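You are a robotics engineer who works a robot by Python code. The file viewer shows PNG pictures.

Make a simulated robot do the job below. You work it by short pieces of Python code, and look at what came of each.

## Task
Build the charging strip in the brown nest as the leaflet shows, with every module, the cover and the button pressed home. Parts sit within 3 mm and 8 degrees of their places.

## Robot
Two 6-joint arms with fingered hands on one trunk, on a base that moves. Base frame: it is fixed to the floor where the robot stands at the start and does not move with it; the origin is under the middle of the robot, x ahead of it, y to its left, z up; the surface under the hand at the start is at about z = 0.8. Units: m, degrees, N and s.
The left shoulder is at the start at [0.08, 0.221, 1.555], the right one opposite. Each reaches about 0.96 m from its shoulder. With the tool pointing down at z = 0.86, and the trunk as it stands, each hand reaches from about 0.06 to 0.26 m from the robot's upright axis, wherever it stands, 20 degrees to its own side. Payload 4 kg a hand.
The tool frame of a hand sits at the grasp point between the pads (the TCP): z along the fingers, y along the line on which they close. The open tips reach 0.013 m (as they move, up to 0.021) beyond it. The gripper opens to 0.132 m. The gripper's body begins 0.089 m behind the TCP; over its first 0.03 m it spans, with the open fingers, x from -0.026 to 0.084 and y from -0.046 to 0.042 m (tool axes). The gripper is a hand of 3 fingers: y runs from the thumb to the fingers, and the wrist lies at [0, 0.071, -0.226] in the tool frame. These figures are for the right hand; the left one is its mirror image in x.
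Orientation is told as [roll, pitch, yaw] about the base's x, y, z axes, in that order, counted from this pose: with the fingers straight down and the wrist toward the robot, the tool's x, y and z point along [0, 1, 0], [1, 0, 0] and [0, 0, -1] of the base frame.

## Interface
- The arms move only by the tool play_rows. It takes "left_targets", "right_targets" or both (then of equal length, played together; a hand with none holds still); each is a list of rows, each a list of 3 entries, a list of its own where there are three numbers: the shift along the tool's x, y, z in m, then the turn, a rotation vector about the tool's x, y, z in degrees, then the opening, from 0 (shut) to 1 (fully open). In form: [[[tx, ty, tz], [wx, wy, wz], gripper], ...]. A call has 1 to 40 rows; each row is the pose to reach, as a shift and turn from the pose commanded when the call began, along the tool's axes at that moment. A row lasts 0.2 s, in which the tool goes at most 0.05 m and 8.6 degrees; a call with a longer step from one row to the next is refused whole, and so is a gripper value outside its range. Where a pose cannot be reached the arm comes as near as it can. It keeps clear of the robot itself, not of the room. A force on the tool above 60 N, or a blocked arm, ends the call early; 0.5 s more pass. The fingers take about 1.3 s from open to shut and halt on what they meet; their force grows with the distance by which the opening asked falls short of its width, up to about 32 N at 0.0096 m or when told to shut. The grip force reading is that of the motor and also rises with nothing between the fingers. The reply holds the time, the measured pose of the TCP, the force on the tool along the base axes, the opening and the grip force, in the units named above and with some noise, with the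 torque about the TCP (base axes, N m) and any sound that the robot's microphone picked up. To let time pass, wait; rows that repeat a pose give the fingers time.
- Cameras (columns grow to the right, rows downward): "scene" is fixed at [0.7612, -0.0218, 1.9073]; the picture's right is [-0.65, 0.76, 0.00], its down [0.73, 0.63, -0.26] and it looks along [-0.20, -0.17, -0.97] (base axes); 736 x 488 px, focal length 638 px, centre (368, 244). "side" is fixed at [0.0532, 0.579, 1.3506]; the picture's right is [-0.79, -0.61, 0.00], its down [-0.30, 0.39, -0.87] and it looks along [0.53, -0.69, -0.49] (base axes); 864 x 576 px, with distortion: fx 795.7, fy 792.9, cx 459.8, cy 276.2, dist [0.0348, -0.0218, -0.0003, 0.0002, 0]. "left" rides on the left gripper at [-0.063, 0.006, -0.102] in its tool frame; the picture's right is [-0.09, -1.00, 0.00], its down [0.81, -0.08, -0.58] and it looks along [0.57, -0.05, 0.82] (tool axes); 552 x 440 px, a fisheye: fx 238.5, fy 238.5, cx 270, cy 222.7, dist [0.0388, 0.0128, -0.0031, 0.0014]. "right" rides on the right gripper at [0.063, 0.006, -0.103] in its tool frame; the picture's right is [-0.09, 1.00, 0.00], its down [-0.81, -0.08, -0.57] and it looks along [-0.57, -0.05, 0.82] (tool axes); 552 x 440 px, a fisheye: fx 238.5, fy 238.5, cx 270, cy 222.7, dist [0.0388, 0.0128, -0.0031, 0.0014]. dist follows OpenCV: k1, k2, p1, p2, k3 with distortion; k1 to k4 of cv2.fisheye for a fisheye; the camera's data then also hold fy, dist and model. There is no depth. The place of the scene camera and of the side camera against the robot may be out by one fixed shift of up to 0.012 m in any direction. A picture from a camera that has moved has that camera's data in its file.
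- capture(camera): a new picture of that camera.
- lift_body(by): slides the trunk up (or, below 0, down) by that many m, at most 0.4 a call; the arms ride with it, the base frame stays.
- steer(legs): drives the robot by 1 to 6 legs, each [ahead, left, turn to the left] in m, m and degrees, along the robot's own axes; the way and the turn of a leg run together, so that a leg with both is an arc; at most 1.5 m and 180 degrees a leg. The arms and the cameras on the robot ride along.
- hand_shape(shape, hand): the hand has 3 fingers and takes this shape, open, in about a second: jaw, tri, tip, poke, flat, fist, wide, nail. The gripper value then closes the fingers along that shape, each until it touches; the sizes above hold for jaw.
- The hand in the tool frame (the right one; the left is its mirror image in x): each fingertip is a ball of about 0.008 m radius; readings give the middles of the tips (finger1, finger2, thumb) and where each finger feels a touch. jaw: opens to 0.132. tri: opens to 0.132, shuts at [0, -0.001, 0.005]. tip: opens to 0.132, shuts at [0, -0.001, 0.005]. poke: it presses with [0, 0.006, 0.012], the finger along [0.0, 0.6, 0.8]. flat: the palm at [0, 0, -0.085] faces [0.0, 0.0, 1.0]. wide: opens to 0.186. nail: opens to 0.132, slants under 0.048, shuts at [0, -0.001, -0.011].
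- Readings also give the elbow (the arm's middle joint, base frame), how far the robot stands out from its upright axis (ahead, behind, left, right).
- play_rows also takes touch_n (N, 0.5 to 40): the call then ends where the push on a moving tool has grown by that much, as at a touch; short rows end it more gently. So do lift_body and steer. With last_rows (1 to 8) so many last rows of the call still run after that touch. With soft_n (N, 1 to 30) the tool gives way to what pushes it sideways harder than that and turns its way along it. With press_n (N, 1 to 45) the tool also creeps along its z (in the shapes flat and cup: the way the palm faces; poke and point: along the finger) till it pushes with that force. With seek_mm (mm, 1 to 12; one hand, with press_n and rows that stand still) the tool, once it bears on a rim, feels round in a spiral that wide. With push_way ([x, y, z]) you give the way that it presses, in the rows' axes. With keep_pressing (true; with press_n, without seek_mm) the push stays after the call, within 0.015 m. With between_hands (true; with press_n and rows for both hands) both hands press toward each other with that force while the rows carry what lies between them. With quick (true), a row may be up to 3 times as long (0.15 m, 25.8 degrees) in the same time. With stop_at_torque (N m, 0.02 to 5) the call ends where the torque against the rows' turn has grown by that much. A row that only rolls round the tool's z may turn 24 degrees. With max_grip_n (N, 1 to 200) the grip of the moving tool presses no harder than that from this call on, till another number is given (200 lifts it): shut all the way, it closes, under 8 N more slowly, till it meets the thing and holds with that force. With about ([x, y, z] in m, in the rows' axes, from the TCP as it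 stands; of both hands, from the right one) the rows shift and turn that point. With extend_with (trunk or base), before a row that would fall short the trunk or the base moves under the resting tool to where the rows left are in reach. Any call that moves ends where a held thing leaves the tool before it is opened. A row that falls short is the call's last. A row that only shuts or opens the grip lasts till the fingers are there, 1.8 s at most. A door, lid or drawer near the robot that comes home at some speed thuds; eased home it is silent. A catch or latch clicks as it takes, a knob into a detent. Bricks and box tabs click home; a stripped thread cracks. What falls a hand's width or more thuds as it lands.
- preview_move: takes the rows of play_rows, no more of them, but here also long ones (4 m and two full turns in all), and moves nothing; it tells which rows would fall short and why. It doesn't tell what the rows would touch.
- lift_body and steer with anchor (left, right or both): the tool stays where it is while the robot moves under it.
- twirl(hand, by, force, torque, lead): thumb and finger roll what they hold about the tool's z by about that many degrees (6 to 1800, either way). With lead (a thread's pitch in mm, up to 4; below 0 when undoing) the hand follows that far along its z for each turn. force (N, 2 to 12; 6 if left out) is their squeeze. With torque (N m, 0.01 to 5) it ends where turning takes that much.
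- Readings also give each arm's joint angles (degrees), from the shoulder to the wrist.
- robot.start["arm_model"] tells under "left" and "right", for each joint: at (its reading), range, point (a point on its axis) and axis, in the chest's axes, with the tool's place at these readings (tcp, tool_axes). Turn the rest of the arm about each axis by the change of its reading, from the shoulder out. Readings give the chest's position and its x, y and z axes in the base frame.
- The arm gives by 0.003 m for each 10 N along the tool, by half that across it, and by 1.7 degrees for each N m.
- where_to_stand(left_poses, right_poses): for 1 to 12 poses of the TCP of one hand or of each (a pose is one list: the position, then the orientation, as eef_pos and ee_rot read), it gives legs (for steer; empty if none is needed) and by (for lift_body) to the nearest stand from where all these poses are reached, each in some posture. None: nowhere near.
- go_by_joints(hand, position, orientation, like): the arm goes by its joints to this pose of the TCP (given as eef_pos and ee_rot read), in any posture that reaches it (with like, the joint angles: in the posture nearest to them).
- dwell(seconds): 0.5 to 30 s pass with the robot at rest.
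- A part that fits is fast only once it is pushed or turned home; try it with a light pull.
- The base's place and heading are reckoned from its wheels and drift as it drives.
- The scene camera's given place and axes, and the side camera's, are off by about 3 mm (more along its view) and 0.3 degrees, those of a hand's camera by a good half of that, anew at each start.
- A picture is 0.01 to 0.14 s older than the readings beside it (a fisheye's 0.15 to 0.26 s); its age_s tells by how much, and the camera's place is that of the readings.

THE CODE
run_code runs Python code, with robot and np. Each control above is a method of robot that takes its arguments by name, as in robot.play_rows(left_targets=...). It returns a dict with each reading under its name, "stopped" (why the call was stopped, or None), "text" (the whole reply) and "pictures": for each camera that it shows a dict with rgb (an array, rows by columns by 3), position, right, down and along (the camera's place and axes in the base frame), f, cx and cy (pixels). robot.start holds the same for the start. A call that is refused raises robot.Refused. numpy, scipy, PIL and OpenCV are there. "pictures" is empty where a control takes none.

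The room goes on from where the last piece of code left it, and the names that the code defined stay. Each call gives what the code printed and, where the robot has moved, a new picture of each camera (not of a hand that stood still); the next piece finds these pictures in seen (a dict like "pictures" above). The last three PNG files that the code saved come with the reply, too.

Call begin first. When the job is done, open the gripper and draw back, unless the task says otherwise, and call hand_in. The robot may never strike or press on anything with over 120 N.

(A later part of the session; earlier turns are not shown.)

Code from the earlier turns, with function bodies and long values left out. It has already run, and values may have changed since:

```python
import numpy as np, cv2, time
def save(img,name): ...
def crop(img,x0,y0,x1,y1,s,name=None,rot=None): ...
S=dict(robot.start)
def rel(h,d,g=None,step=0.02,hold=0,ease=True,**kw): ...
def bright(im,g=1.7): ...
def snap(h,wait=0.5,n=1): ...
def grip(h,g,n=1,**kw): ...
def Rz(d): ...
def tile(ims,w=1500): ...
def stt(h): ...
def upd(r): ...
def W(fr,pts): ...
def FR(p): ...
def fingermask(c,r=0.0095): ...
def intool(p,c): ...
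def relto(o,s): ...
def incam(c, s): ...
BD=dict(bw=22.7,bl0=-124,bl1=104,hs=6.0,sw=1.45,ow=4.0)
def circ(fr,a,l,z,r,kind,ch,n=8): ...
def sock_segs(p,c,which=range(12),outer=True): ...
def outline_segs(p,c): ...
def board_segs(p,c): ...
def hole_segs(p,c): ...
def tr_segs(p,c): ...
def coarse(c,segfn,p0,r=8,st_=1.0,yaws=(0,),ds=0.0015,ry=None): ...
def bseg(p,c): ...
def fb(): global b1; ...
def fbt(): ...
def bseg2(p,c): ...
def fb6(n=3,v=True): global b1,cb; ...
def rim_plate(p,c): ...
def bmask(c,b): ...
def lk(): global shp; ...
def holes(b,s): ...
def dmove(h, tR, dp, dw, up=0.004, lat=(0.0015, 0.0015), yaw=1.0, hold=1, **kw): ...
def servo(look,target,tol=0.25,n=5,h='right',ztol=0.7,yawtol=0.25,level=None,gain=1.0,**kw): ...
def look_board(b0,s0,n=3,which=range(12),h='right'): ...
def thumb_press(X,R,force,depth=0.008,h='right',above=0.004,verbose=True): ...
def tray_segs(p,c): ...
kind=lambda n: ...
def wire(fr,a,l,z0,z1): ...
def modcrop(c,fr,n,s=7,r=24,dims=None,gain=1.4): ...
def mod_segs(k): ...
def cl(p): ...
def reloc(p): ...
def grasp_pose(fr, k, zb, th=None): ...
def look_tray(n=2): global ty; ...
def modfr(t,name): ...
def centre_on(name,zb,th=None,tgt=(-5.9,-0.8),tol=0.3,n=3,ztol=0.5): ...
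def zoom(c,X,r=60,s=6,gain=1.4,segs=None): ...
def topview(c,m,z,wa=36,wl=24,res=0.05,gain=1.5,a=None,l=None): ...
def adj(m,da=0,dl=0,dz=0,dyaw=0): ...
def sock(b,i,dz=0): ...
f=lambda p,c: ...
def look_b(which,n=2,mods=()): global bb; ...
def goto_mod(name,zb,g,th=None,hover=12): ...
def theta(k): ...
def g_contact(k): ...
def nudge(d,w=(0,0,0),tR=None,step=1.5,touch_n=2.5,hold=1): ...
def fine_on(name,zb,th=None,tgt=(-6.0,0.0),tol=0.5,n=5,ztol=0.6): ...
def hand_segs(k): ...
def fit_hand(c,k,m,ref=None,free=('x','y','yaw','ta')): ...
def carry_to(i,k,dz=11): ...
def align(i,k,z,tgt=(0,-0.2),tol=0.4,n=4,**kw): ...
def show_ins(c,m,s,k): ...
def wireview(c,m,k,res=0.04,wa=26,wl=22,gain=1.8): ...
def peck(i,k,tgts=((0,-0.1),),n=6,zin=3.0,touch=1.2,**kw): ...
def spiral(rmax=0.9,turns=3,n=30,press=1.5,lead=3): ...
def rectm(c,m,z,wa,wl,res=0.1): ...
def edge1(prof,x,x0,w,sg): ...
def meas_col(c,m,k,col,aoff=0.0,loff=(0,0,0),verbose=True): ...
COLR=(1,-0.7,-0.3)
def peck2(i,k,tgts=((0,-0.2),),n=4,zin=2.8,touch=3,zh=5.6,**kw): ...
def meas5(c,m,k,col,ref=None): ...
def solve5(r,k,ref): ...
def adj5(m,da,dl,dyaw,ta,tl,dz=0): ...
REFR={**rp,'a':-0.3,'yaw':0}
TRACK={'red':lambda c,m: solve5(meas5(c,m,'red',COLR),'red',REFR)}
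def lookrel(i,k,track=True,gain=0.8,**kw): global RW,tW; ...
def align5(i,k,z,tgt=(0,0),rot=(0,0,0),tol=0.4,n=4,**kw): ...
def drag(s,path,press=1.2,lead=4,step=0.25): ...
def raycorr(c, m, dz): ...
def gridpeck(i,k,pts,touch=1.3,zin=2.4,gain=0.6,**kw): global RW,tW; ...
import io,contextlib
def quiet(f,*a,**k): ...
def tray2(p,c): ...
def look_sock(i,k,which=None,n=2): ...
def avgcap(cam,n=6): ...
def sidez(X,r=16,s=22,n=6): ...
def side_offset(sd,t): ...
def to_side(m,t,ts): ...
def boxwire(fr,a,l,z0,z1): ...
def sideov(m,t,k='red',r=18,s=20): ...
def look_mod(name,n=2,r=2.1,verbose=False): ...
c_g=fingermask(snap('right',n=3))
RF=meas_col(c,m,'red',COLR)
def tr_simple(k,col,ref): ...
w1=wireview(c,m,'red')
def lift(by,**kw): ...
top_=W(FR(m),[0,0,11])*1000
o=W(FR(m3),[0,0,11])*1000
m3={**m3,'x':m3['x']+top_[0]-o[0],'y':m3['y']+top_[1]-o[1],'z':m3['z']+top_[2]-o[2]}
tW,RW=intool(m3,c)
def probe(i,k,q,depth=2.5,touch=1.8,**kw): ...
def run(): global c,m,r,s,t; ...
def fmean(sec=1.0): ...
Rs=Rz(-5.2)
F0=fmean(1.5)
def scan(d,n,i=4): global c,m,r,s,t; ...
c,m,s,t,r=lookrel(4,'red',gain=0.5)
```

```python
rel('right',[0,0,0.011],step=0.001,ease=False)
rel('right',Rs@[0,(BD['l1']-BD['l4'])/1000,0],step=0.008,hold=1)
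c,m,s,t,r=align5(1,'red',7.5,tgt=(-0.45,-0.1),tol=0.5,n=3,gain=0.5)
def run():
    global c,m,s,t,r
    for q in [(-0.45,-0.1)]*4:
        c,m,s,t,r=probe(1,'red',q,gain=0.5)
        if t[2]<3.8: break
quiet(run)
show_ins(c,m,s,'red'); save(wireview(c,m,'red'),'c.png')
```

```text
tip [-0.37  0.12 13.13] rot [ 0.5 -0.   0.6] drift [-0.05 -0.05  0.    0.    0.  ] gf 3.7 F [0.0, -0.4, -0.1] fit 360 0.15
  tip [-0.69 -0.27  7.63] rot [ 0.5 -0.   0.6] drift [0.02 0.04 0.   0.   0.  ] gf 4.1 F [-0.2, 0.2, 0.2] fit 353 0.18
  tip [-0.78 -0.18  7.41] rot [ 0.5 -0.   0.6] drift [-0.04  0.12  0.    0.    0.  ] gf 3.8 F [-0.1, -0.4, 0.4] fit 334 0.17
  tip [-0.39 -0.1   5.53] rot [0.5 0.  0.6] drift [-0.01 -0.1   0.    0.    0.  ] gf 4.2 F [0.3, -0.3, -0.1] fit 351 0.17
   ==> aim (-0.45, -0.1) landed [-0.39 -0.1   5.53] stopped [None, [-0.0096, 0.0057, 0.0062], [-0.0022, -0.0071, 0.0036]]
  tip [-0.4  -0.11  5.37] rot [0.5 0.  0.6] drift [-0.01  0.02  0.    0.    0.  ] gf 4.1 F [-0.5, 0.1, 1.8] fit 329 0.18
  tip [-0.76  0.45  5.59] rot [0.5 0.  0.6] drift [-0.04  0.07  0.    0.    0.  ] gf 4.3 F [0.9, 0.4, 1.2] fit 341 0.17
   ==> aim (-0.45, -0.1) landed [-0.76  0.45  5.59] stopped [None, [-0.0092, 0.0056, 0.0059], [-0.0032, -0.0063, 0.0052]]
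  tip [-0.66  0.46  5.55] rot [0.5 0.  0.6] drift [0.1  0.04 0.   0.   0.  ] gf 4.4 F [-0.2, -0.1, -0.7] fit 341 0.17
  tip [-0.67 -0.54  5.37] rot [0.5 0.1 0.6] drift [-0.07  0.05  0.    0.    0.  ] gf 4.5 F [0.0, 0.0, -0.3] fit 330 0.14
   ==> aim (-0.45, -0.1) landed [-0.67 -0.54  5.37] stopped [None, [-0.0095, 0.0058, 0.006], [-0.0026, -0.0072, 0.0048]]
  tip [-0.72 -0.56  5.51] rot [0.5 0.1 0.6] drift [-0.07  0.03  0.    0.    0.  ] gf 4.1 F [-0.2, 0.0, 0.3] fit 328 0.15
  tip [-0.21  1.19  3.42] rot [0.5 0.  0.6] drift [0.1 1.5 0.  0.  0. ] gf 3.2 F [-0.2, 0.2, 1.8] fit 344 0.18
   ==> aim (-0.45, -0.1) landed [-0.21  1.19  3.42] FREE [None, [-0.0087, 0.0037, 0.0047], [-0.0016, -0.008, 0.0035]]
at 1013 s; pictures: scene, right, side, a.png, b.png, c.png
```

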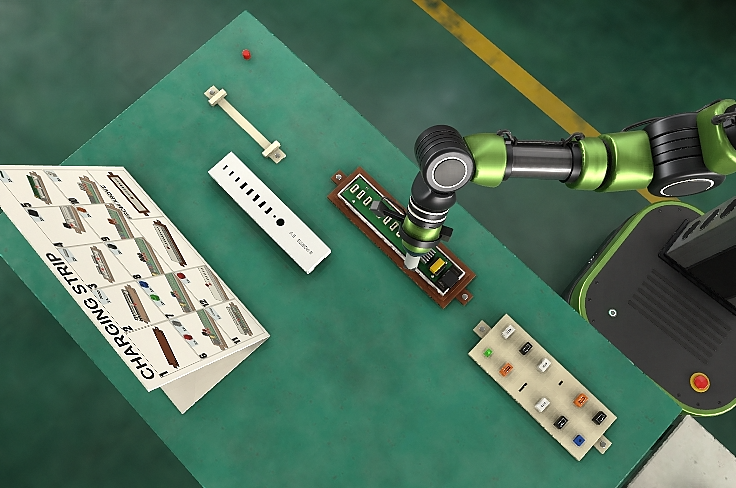

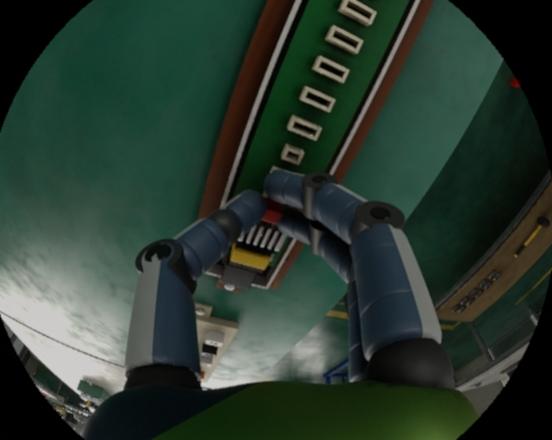

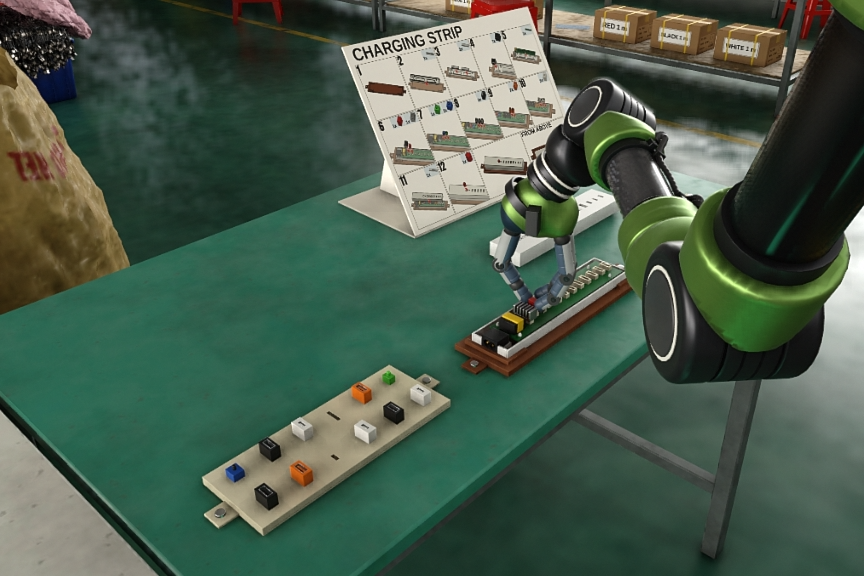

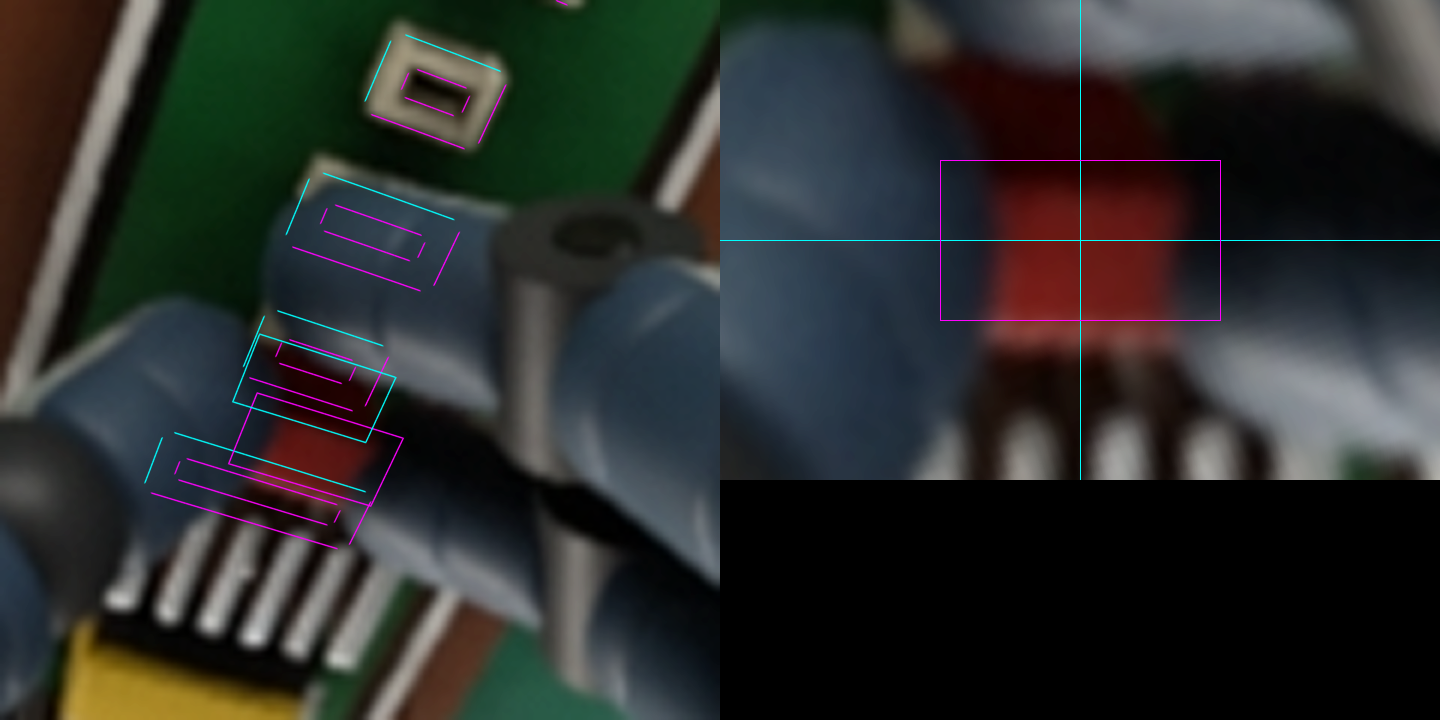

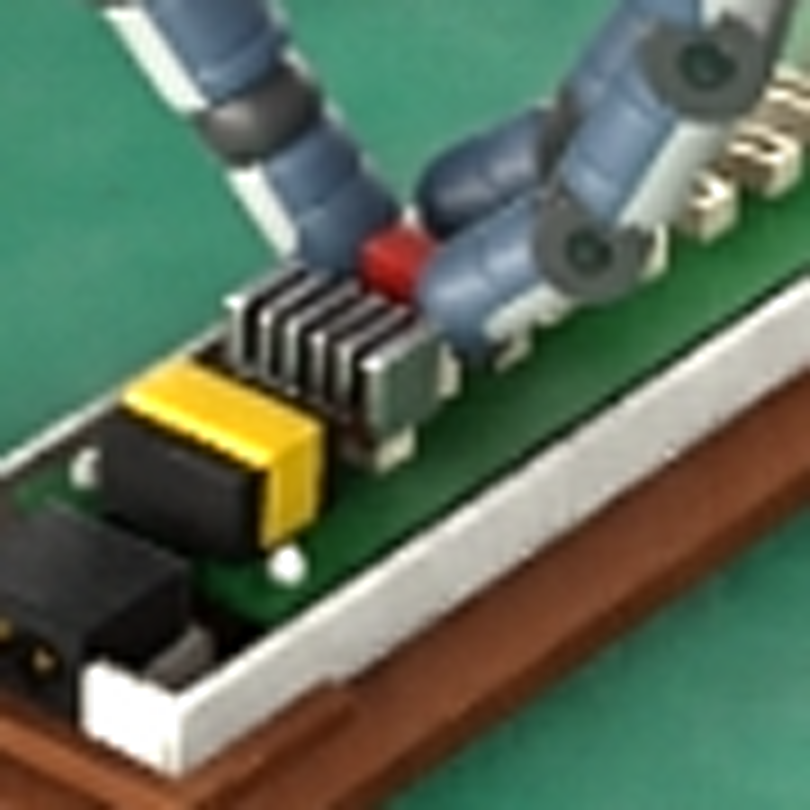

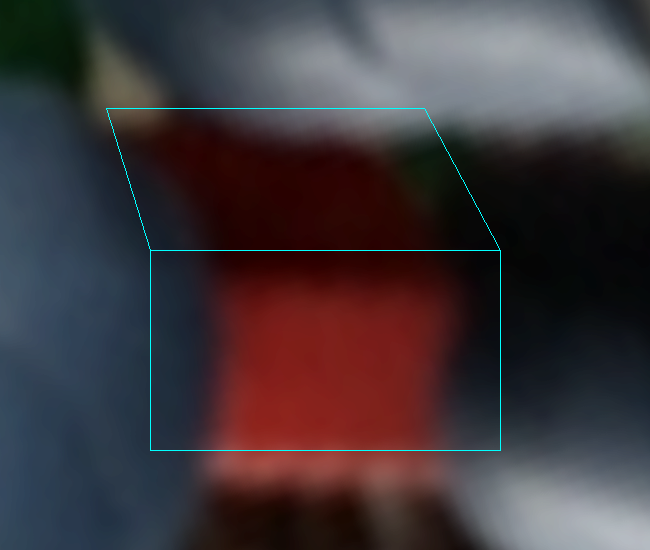

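```python
for j in range(3):
    F=fmean(0.8); print(F,S['right_moment'],S['right_fingertips'],S.get('right_touch'),S['right_opening'])
c2=fingermask(snap('right',n=6)); 
print([relto(dict(zip('xyz',(c2['tp']+c2['tR']@tp)*1000),yaw=0),s)[0].round(1) for tp in c2['tips']])
save(tile([crop(bright(c2['rgb'],2.2),225,160,335,270,7),crop(bright(c_g['rgb'],1.6),225,160,335,270,7)]),'a.png')
save(sidez(W(FR(m),[4,-7,5]),r=36,s=14),'b.png')
```

```text
[-0.27  0.2   2.52] [-0.01, -0.01, -0.02] [[0.0111, 0.005, 0.0029], [-0.0118, 0.0083, 0.0052], [0.0001, -0.0121, 0.004]] [None, [-0.0089, 0.0039, 0.0058], [-0.002, -0.0084, 0.0041]] 0.0043
[0.   0.27 2.18] [-0.02, -0.03, -0.01] [[0.0111, 0.005, 0.0029], [-0.0118, 0.0083, 0.0052], [0.0001, -0.0121, 0.004]] [None, [-0.0099, 0.0038, 0.0055], [-0.0016, -0.0077, 0.0043]] 0.0043
[-0.08 -0.14  2.41] [0.05, 0.01, -0.01] [[0.0111, 0.005, 0.0029], [-0.0118, 0.0083, 0.0052], [0.0001, -0.0121, 0.004]] [None, [-0.0088, 0.0035, 0.0049], [-0.0017, -0.0083, 0.0034]] 0.0043
[array([  3. , -18.3,  15.6]), array([-10.1,   0.9,  13.4]), array([13.5, -0.9, 14.5])]
at 1016 s; pictures: scene, side, a.png, b.png
```

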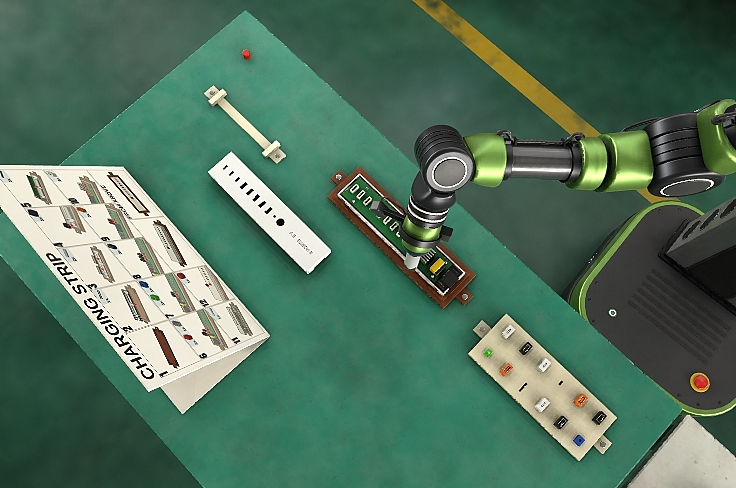

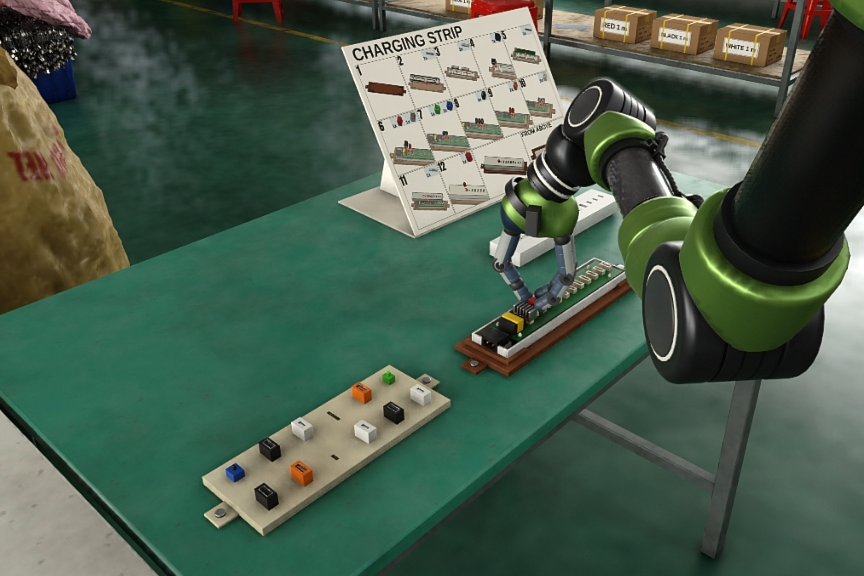

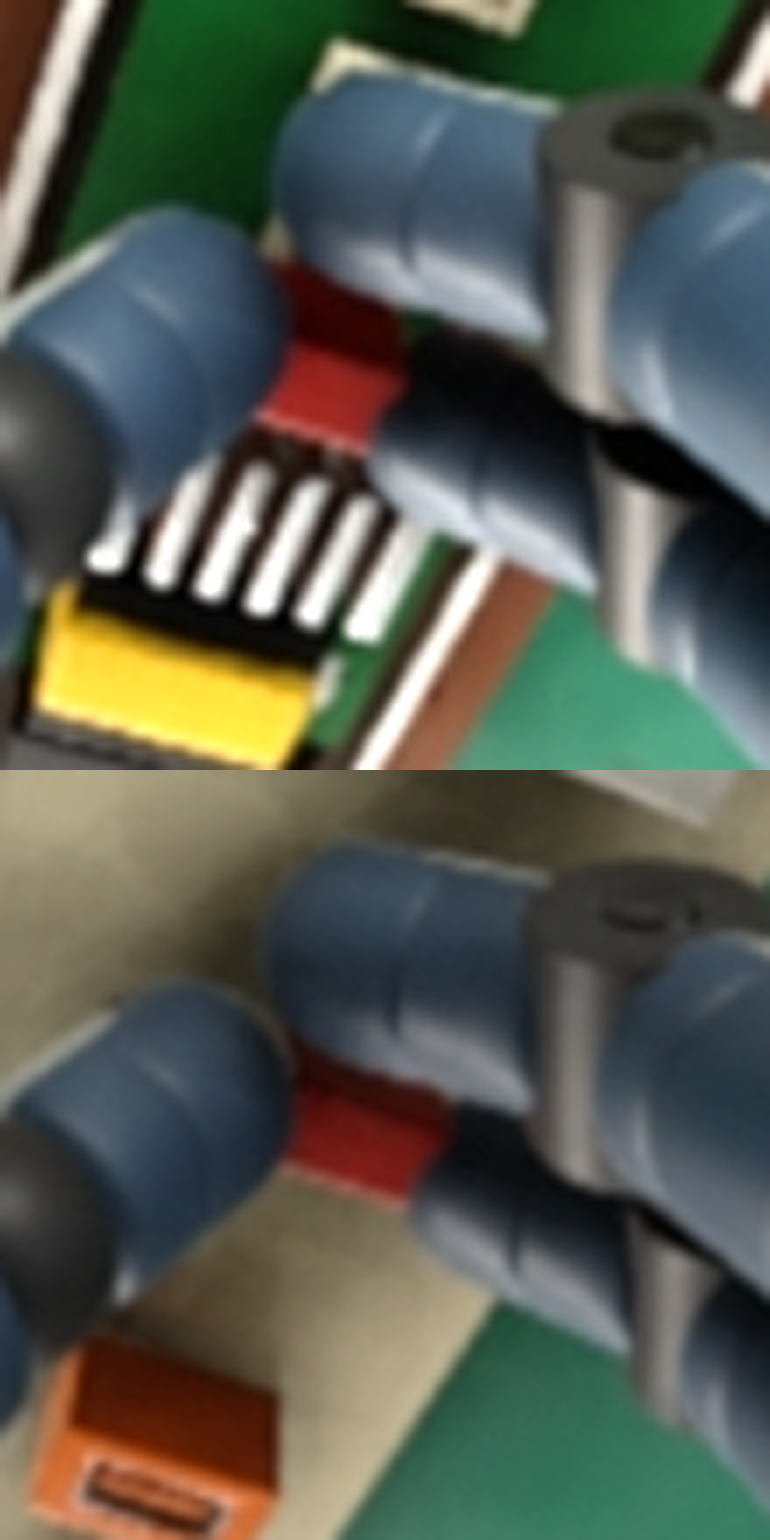

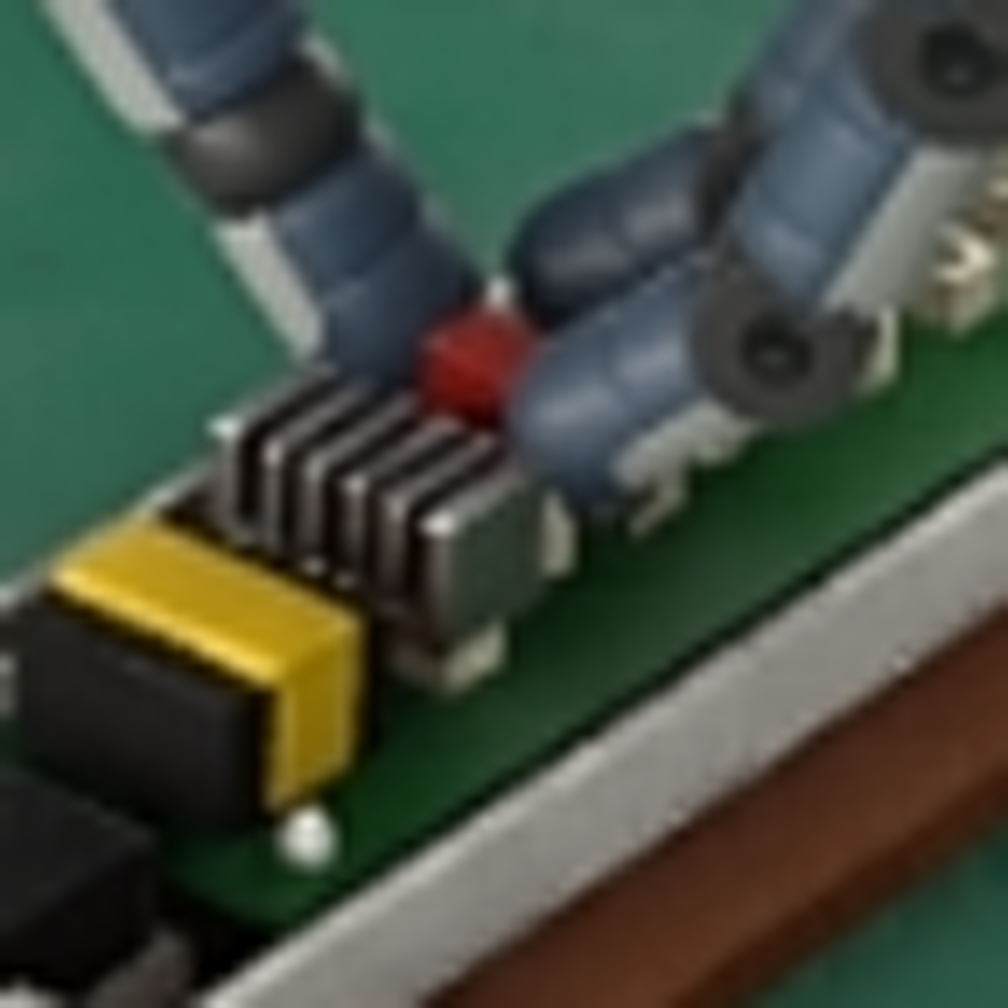

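```python
ims=[]
for j in range(3):
    nudge([0,0,0.0012],touch_n=None,hold=1); F=fmean(0.8)
    c,m,s,t,r=lookrel(1,'red',track=False,n=3); print(F,S['right_fingertips'],S.get('right_touch'),S['right_opening'])
    ims.append(crop(bright(c['rgb'],2.2),240,175,320,255,6))
save(tile(ims),'a.png'); save(wireview(c,m,'red'),'c.png')
```

```text
tip [-0.15  0.72  3.79] rot [0.5 0.  0.6] drift None gf 3.9 F [-0.1, 0.2, 0.6] fit 328 0.2
[-0.03  0.36  0.61] [[0.0111, 0.005, 0.0029], [-0.0118, 0.0083, 0.0052], [0.0001, -0.0121, 0.004]] None 0.0043
  tip [-0.58  0.85  4.38] rot [0.5 0.  0.6] drift None gf 3.6 F [-0.2, -0.5, 0.7] fit 345 0.17
[ 0.24 -0.06 -0.14] [[0.0111, 0.005, 0.0029], [-0.0119, 0.0102, 0.0053], [0.0002, -0.0112, 0.0048]] None 0.0035
  tip [-0.15  1.13  5.89] rot [0.5 0.  0.6] drift None gf 3.8 F [-0.2, -0.4, -0.3] fit 349 0.17
[ 0.19 -0.12 -0.08] [[0.0111, 0.005, 0.0029], [-0.0119, 0.0102, 0.0053], [0.0002, -0.0112, 0.0048]] None 0.0035
at 1022 s; pictures: scene, side, a.png, c.png
```

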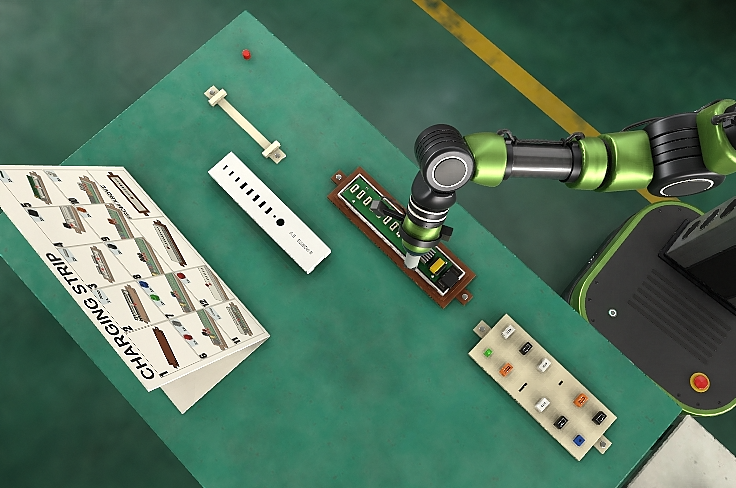

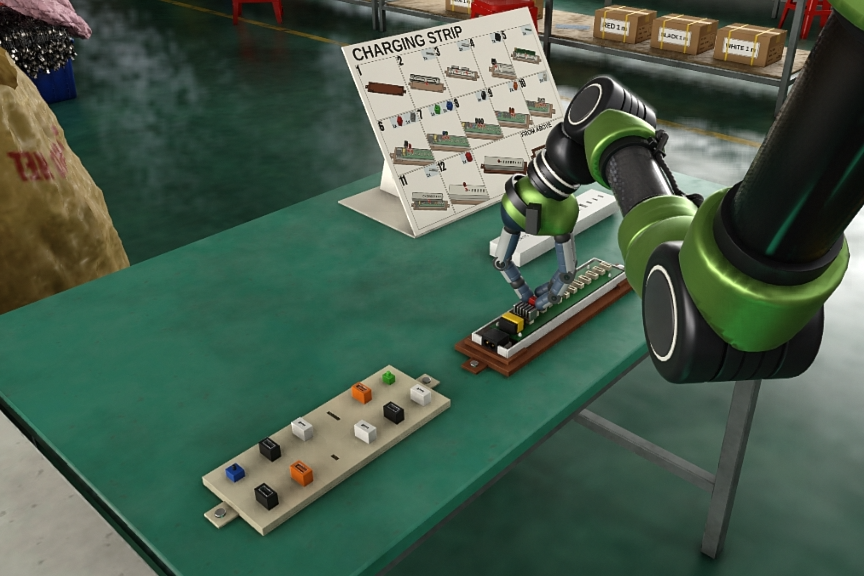

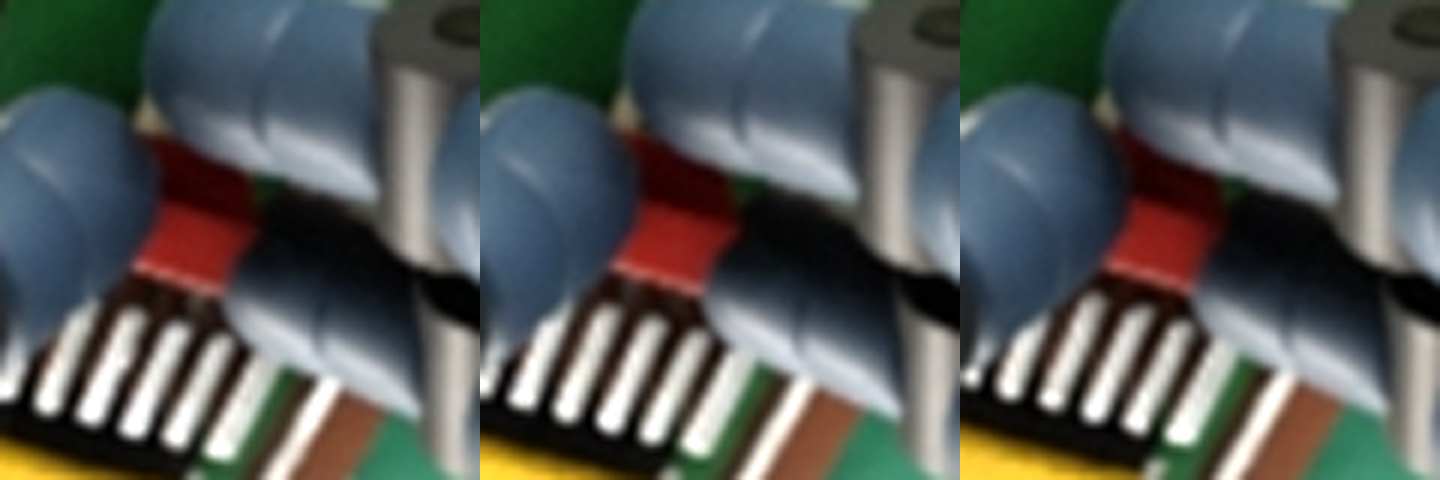

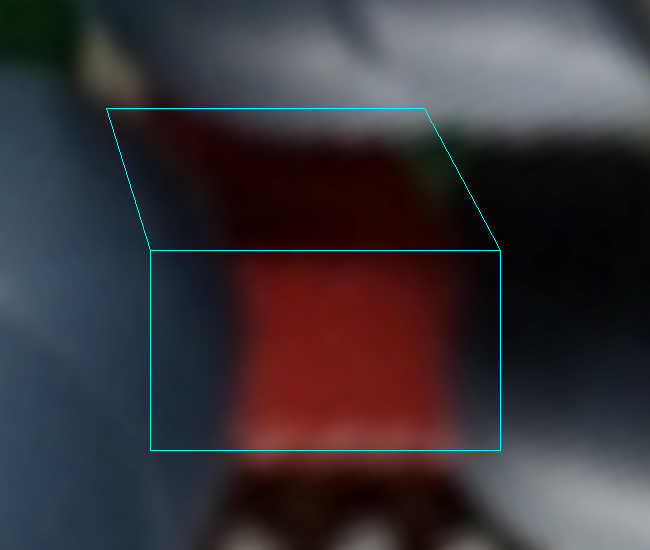

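```python
tW,RW=intool(raycorr(c,adj(m,1.0,0,0,0),1.3),c)
rel('right',[0,0,0.001],hold=1)
def sweep(s,path,press=1.0,step=0.3,lead=2,tail=3): return drag(s,list(path)+[tail],press=press,lead=lead,step=step)
c,m,s,t,r=align5(1,'red',7.0,tgt=(0,-1.0),tol=0.5,n=3,track=False)
drag(s,[6],press=1.0)
c,m,s,t,r=lookrel(1,'red',track=False,n=3); z0=t[2]; ims=[wireview(c,m,'red')]
for (a_,l_) in [(0,1.2),(-0.6,-1.2),(-1.2,1.2)]:
    sweep(s,[(a_-t[0],0),(a_-t[0],l_-t[1])])
    c,m,s,t,r=lookrel(1,'red',track=False,n=3); ims.append(wireview(c,m,'red'))
    if t[2]<z0-1.5: print('sank'); break
stt('right'); save(tile(ims),'c.png')
```

```text
tip [0.81 0.19 7.8 ] rot [ 0.5 -0.   0.6] drift None gf 3.7 F [0.6, -1.0, 0.0] fit 325 0.18
  tip [ 0.99 -0.38  7.  ] rot [ 0.5 -0.   0.6] drift None gf 3.8 F [0.0, 0.0, 0.6] fit 331 0.15
  tip [-0.27 -0.91  7.33] rot [0.4 0.1 0.7] drift None gf 4.4 F [-0.2, -0.4, 0.1] fit 331 0.14
  tip [-0.44 -1.1   5.79] rot [0.4 0.  0.7] drift None gf 3.8 F [0.6, 0.2, 1.3] fit 328 0.15
  tip [-0.15  1.22  5.57] rot [0.5 0.1 0.6] drift None gf 3.8 F [0.0, -0.5, 1.3] fit 338 0.16
  tip [-0.14 -1.    5.63] rot [0.4 0.  0.7] drift None gf 3.8 F [0.4, 0.3, 0.6] fit 325 0.17
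  tip [-1.15  1.24  5.29] rot [ 0.5 -0.   0.6] drift None gf 4.1 F [1.2, -0.6, 1.0] fit 334 0.2
right p [ 0.4861 -0.133   0.846 ] r [-0.3, -0.1, -158.9] F [1.2, -0.6, 1.0] M [0.03, -0.05, -0.02] op 0.0035 gf 4.1 
   tips [[0.0111, 0.005, 0.0029], [-0.0119, 0.0102, 0.0053], [0.0002, -0.0112, 0.0048]] touch None cz 1.3909 {}
at 1039 s; pictures: scene, side, c.png
```

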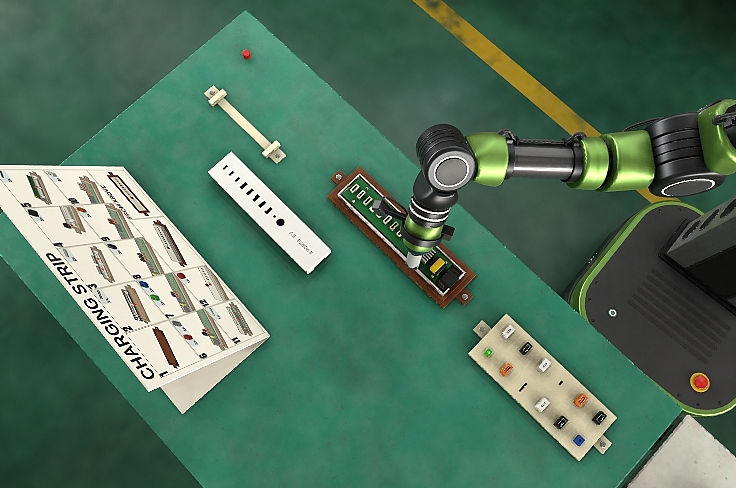

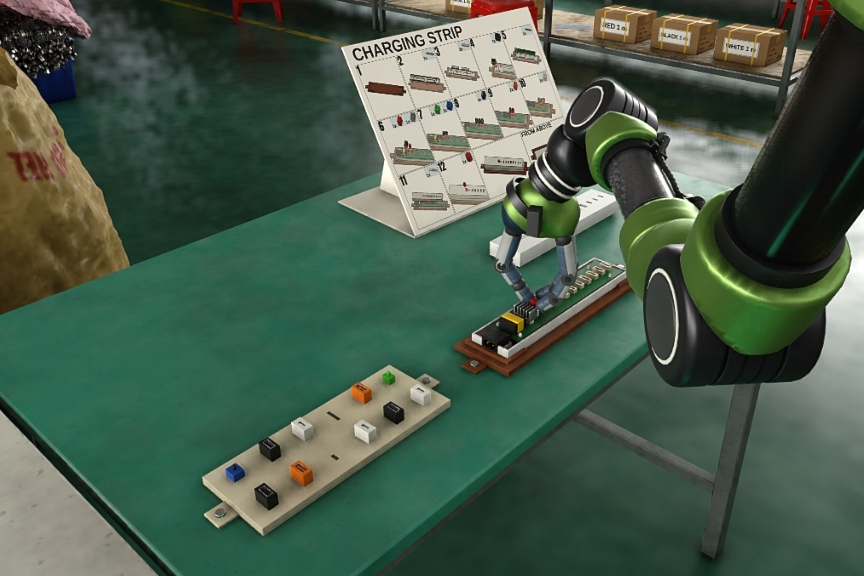

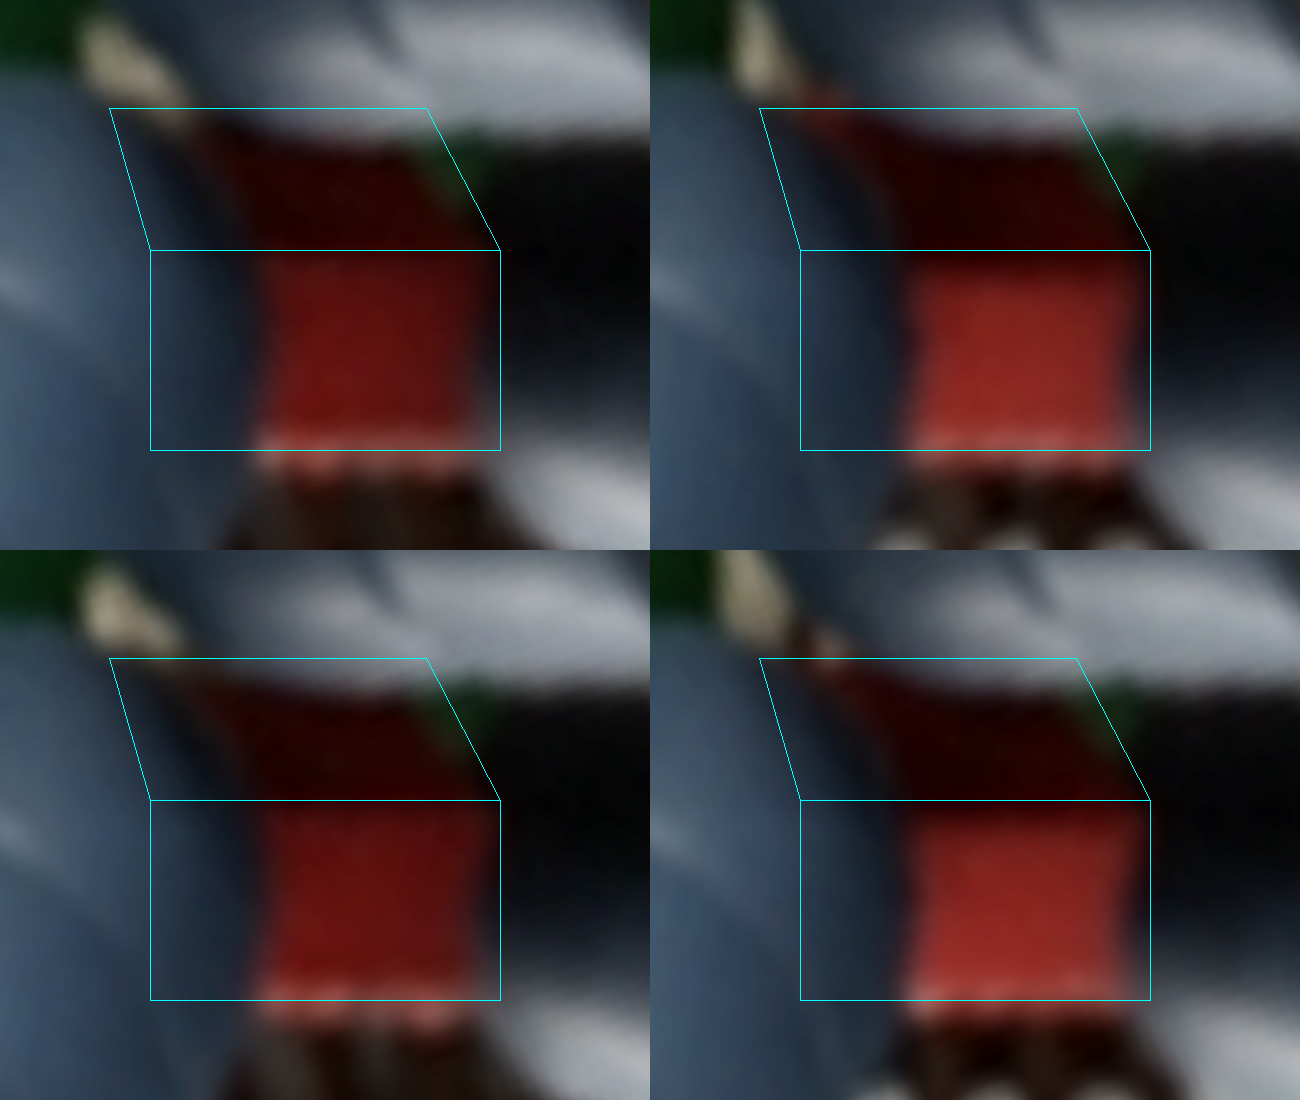

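```python
sweep(s,[(0,-1.2)])
c,m,s,t,r=lookrel(1,'red',track=False,n=3); ims=[wireview(c,m,'red')]; z0=t[2]
for j in range(3):
    nudge([0,0,0.0009],touch_n=None,hold=1)
    nudge(Rs@np.array([-0.8,-0.6*t[1],0])/1000,touch_n=None,hold=1)
    drag(s,[7],press=1.0)
    c,m,s,t,r=lookrel(1,'red',track=False,n=3); ims.append(wireview(c,m,'red'))
    if t[2]<z0-1.5: print('sank'); break
stt('right'); save(tile(ims),'c.png')
```

```text
tip [-0.52  0.19  5.55] rot [ 0.5 -0.   0.5] drift None gf 4.2 F [0.6, 0.4, 0.9] fit 339 0.19
  tip [-1.3  -0.11  5.36] rot [ 0.5 -0.   0.6] drift None gf 4.3 F [0.1, 0.0, 1.0] fit 318 0.16
  tip [-2.58  0.22  5.89] rot [0.5 0.1 0.5] drift None gf 3.2 F [1.1, 1.1, 0.4] fit 335 0.19
  tip [-4.21 -0.39  5.12] rot [ 0.4 -0.1  0.6] drift None gf 3.9 F [0.1, 0.0, -0.6] fit 313 0.16
right p [ 0.4822 -0.1335  0.8468] r [-0.3, -0.2, -158.9] F [0.1, 0.0, -0.6] M [-0.03, -0.01, 0.0] op 0.0035 gf 3.9 
   tips [[0.0111, 0.005, 0.0029], [-0.0119, 0.0102, 0.0053], [0.0002, -0.0112, 0.0048]] touch None cz 1.3909 {}
at 1054 s; pictures: scene, right, side, c.png
```

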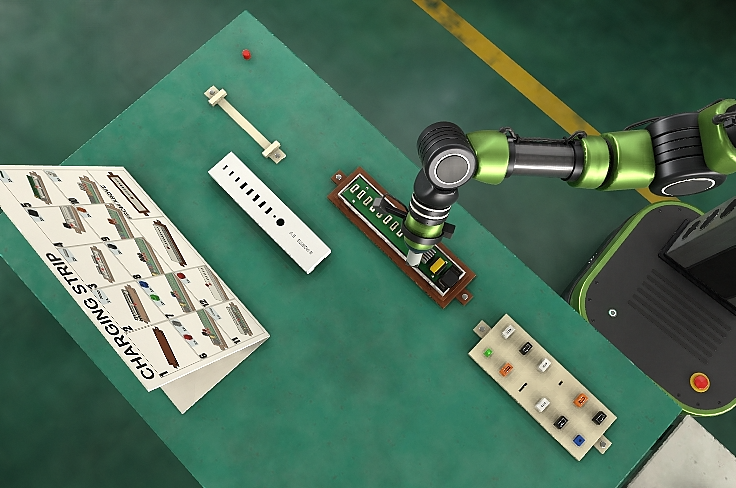

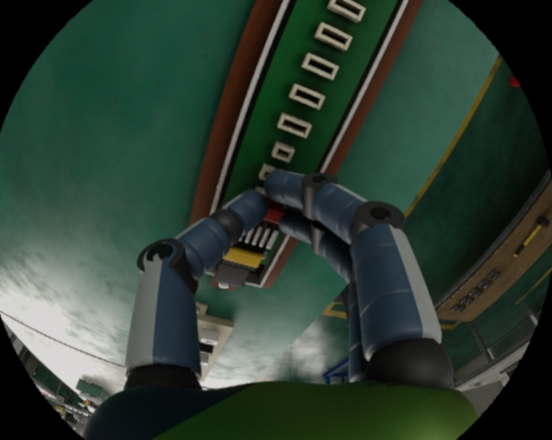

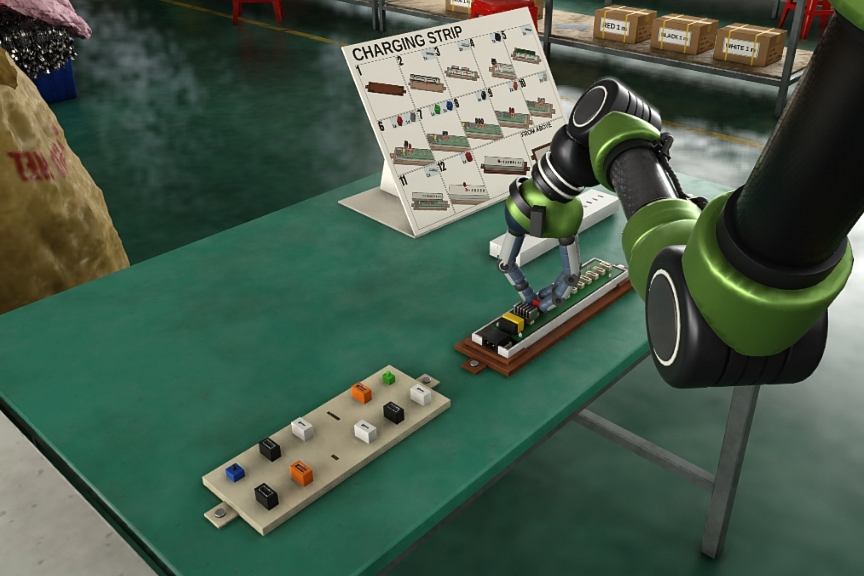

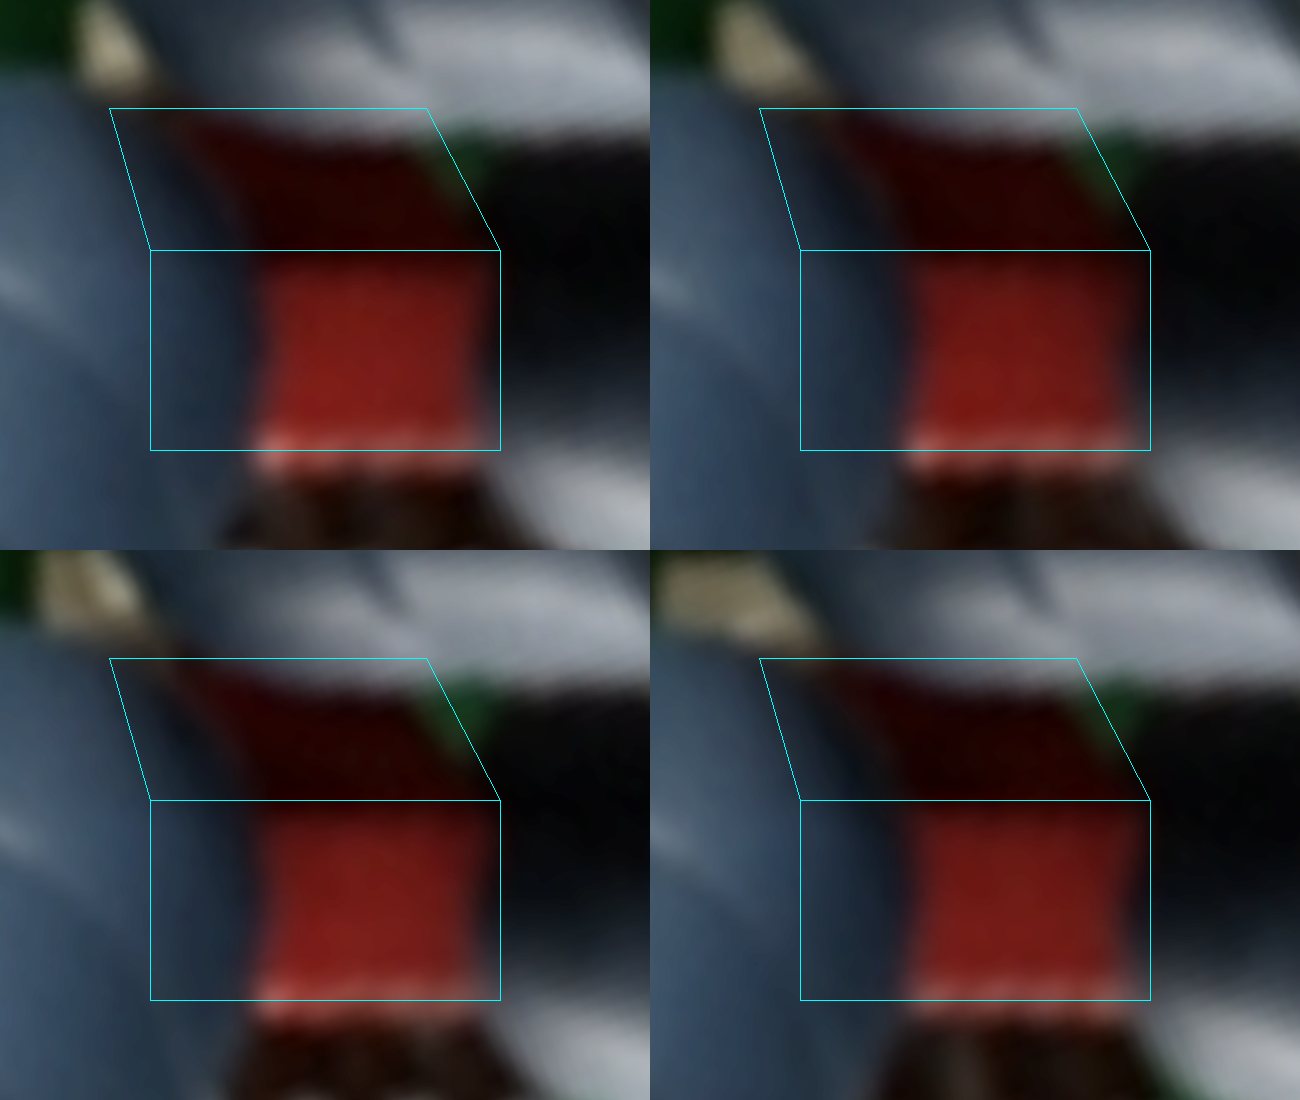

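```python
def rimtest(i,q):
    global c,m,s,t,r
    c,m,s,t,r=align5(i,'red',7.5,tgt=q,tol=0.6,n=2,track=False)
    rel('right',[0,0,-0.005],step=0.0005,ease=False,touch_n=1.3); drag(s,[5],press=1.0)
    c,m,s,t,r=lookrel(i,'red',track=False,n=3); print('   ==> socket',i,'rest at',t.round(2),fmean().round(2),S.get('right_touch'),S['right_fingertips'])
    rel('right',[0,0,0.004],step=0.001)
def run():
    rel('right',[0,0,0.003],step=0.001)
    rimtest(1,(-1.5,-2.7))
    rel('right',[0,0,0.003],step=0.001); rel('right',Rs@[0,(BD['l4']-BD['l1'])/1000,0],step=0.008,hold=1)
    rimtest(4,(-1.5,-2.7)); rimtest(4,(-1.5,2.7))
quiet(run)
show_ins(c,m,s,'red'); save(wireview(c,m,'red'),'c.png')
```

```text
tip [-3.67 -0.69  7.77] rot [0.5 0.  0.6] drift None gf 3.7 F [-0.4, 0.4, 0.8] fit 321 0.14
  tip [-0.93 -2.46  7.62] rot [0.5 0.  0.6] drift None gf 4.4 F [0.4, 0.0, -0.3] fit 331 0.17
  tip [-1.7  -2.32  5.17] rot [0.5 0.  0.6] drift None gf 3.9 F [0.4, -0.2, 2.0] fit 321 0.18
   ==> socket 1 rest at [-1.7  -2.32  5.17] [0.05 0.09 1.48] [None, [-0.0093, 0.0047, 0.0039], [-0.0019, -0.0084, 0.004]] [[0.0111, 0.005, 0.0029], [-0.0119, 0.0102, 0.0053], [0.0002, -0.0112, 0.0048]]
  tip [-1.51 -2.64 11.88] rot [0.5 0.1 0.4] drift None gf 4.3 F [0.7, 0.7, -0.4] fit 375 0.14
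  tip [-1.79 -2.57  7.53] rot [0.5 0.1 0.5] drift None gf 4.4 F [-0.1, 0.6, 0.4] fit 362 0.19
  tip [-1.36 -2.67  5.35] rot [0.5 0.1 0.5] drift None gf 4.2 F [0.2, 0.2, 1.4] fit 359 0.21
   ==> socket 4 rest at [-1.36 -2.67  5.35] [0.42 0.04 1.11] [None, [-0.0092, 0.0047, 0.0047], [-0.0018, -0.0084, 0.0042]] [[0.0111, 0.005, 0.0029], [-0.0125, 0.0099, 0.0048], [0.0002, -0.0112, 0.0048]]
  tip [-1.19 -2.83  9.26] rot [0.5 0.1 0.5] drift None gf 3.8 F [0.4, 0.7, -0.1] fit 368 0.18
  tip [-1.64  2.56  7.43] rot [0.5 0.  0.5] drift None gf 4.3 F [-0.1, 0.4, -0.1] fit 335 0.17
  tip [-1.61  2.39  4.63] rot [0.5 0.  0.5] drift None gf 4.7 F [0.6, -0.7, 1.3] fit 336 0.18
   ==> socket 4 rest at [-1.61  2.39  4.63] [-0.16  0.03  1.86] [None, [-0.0089, 0.0054, 0.0049], [-0.0017, -0.0075, 0.0046]] [[0.0111, 0.005, 0.0029], [-0.0125, 0.01, 0.0064], [0.0002, -0.0112, 0.0048]]
at 1087 s; pictures: scene, right, side, a.png, b.png, c.png
```

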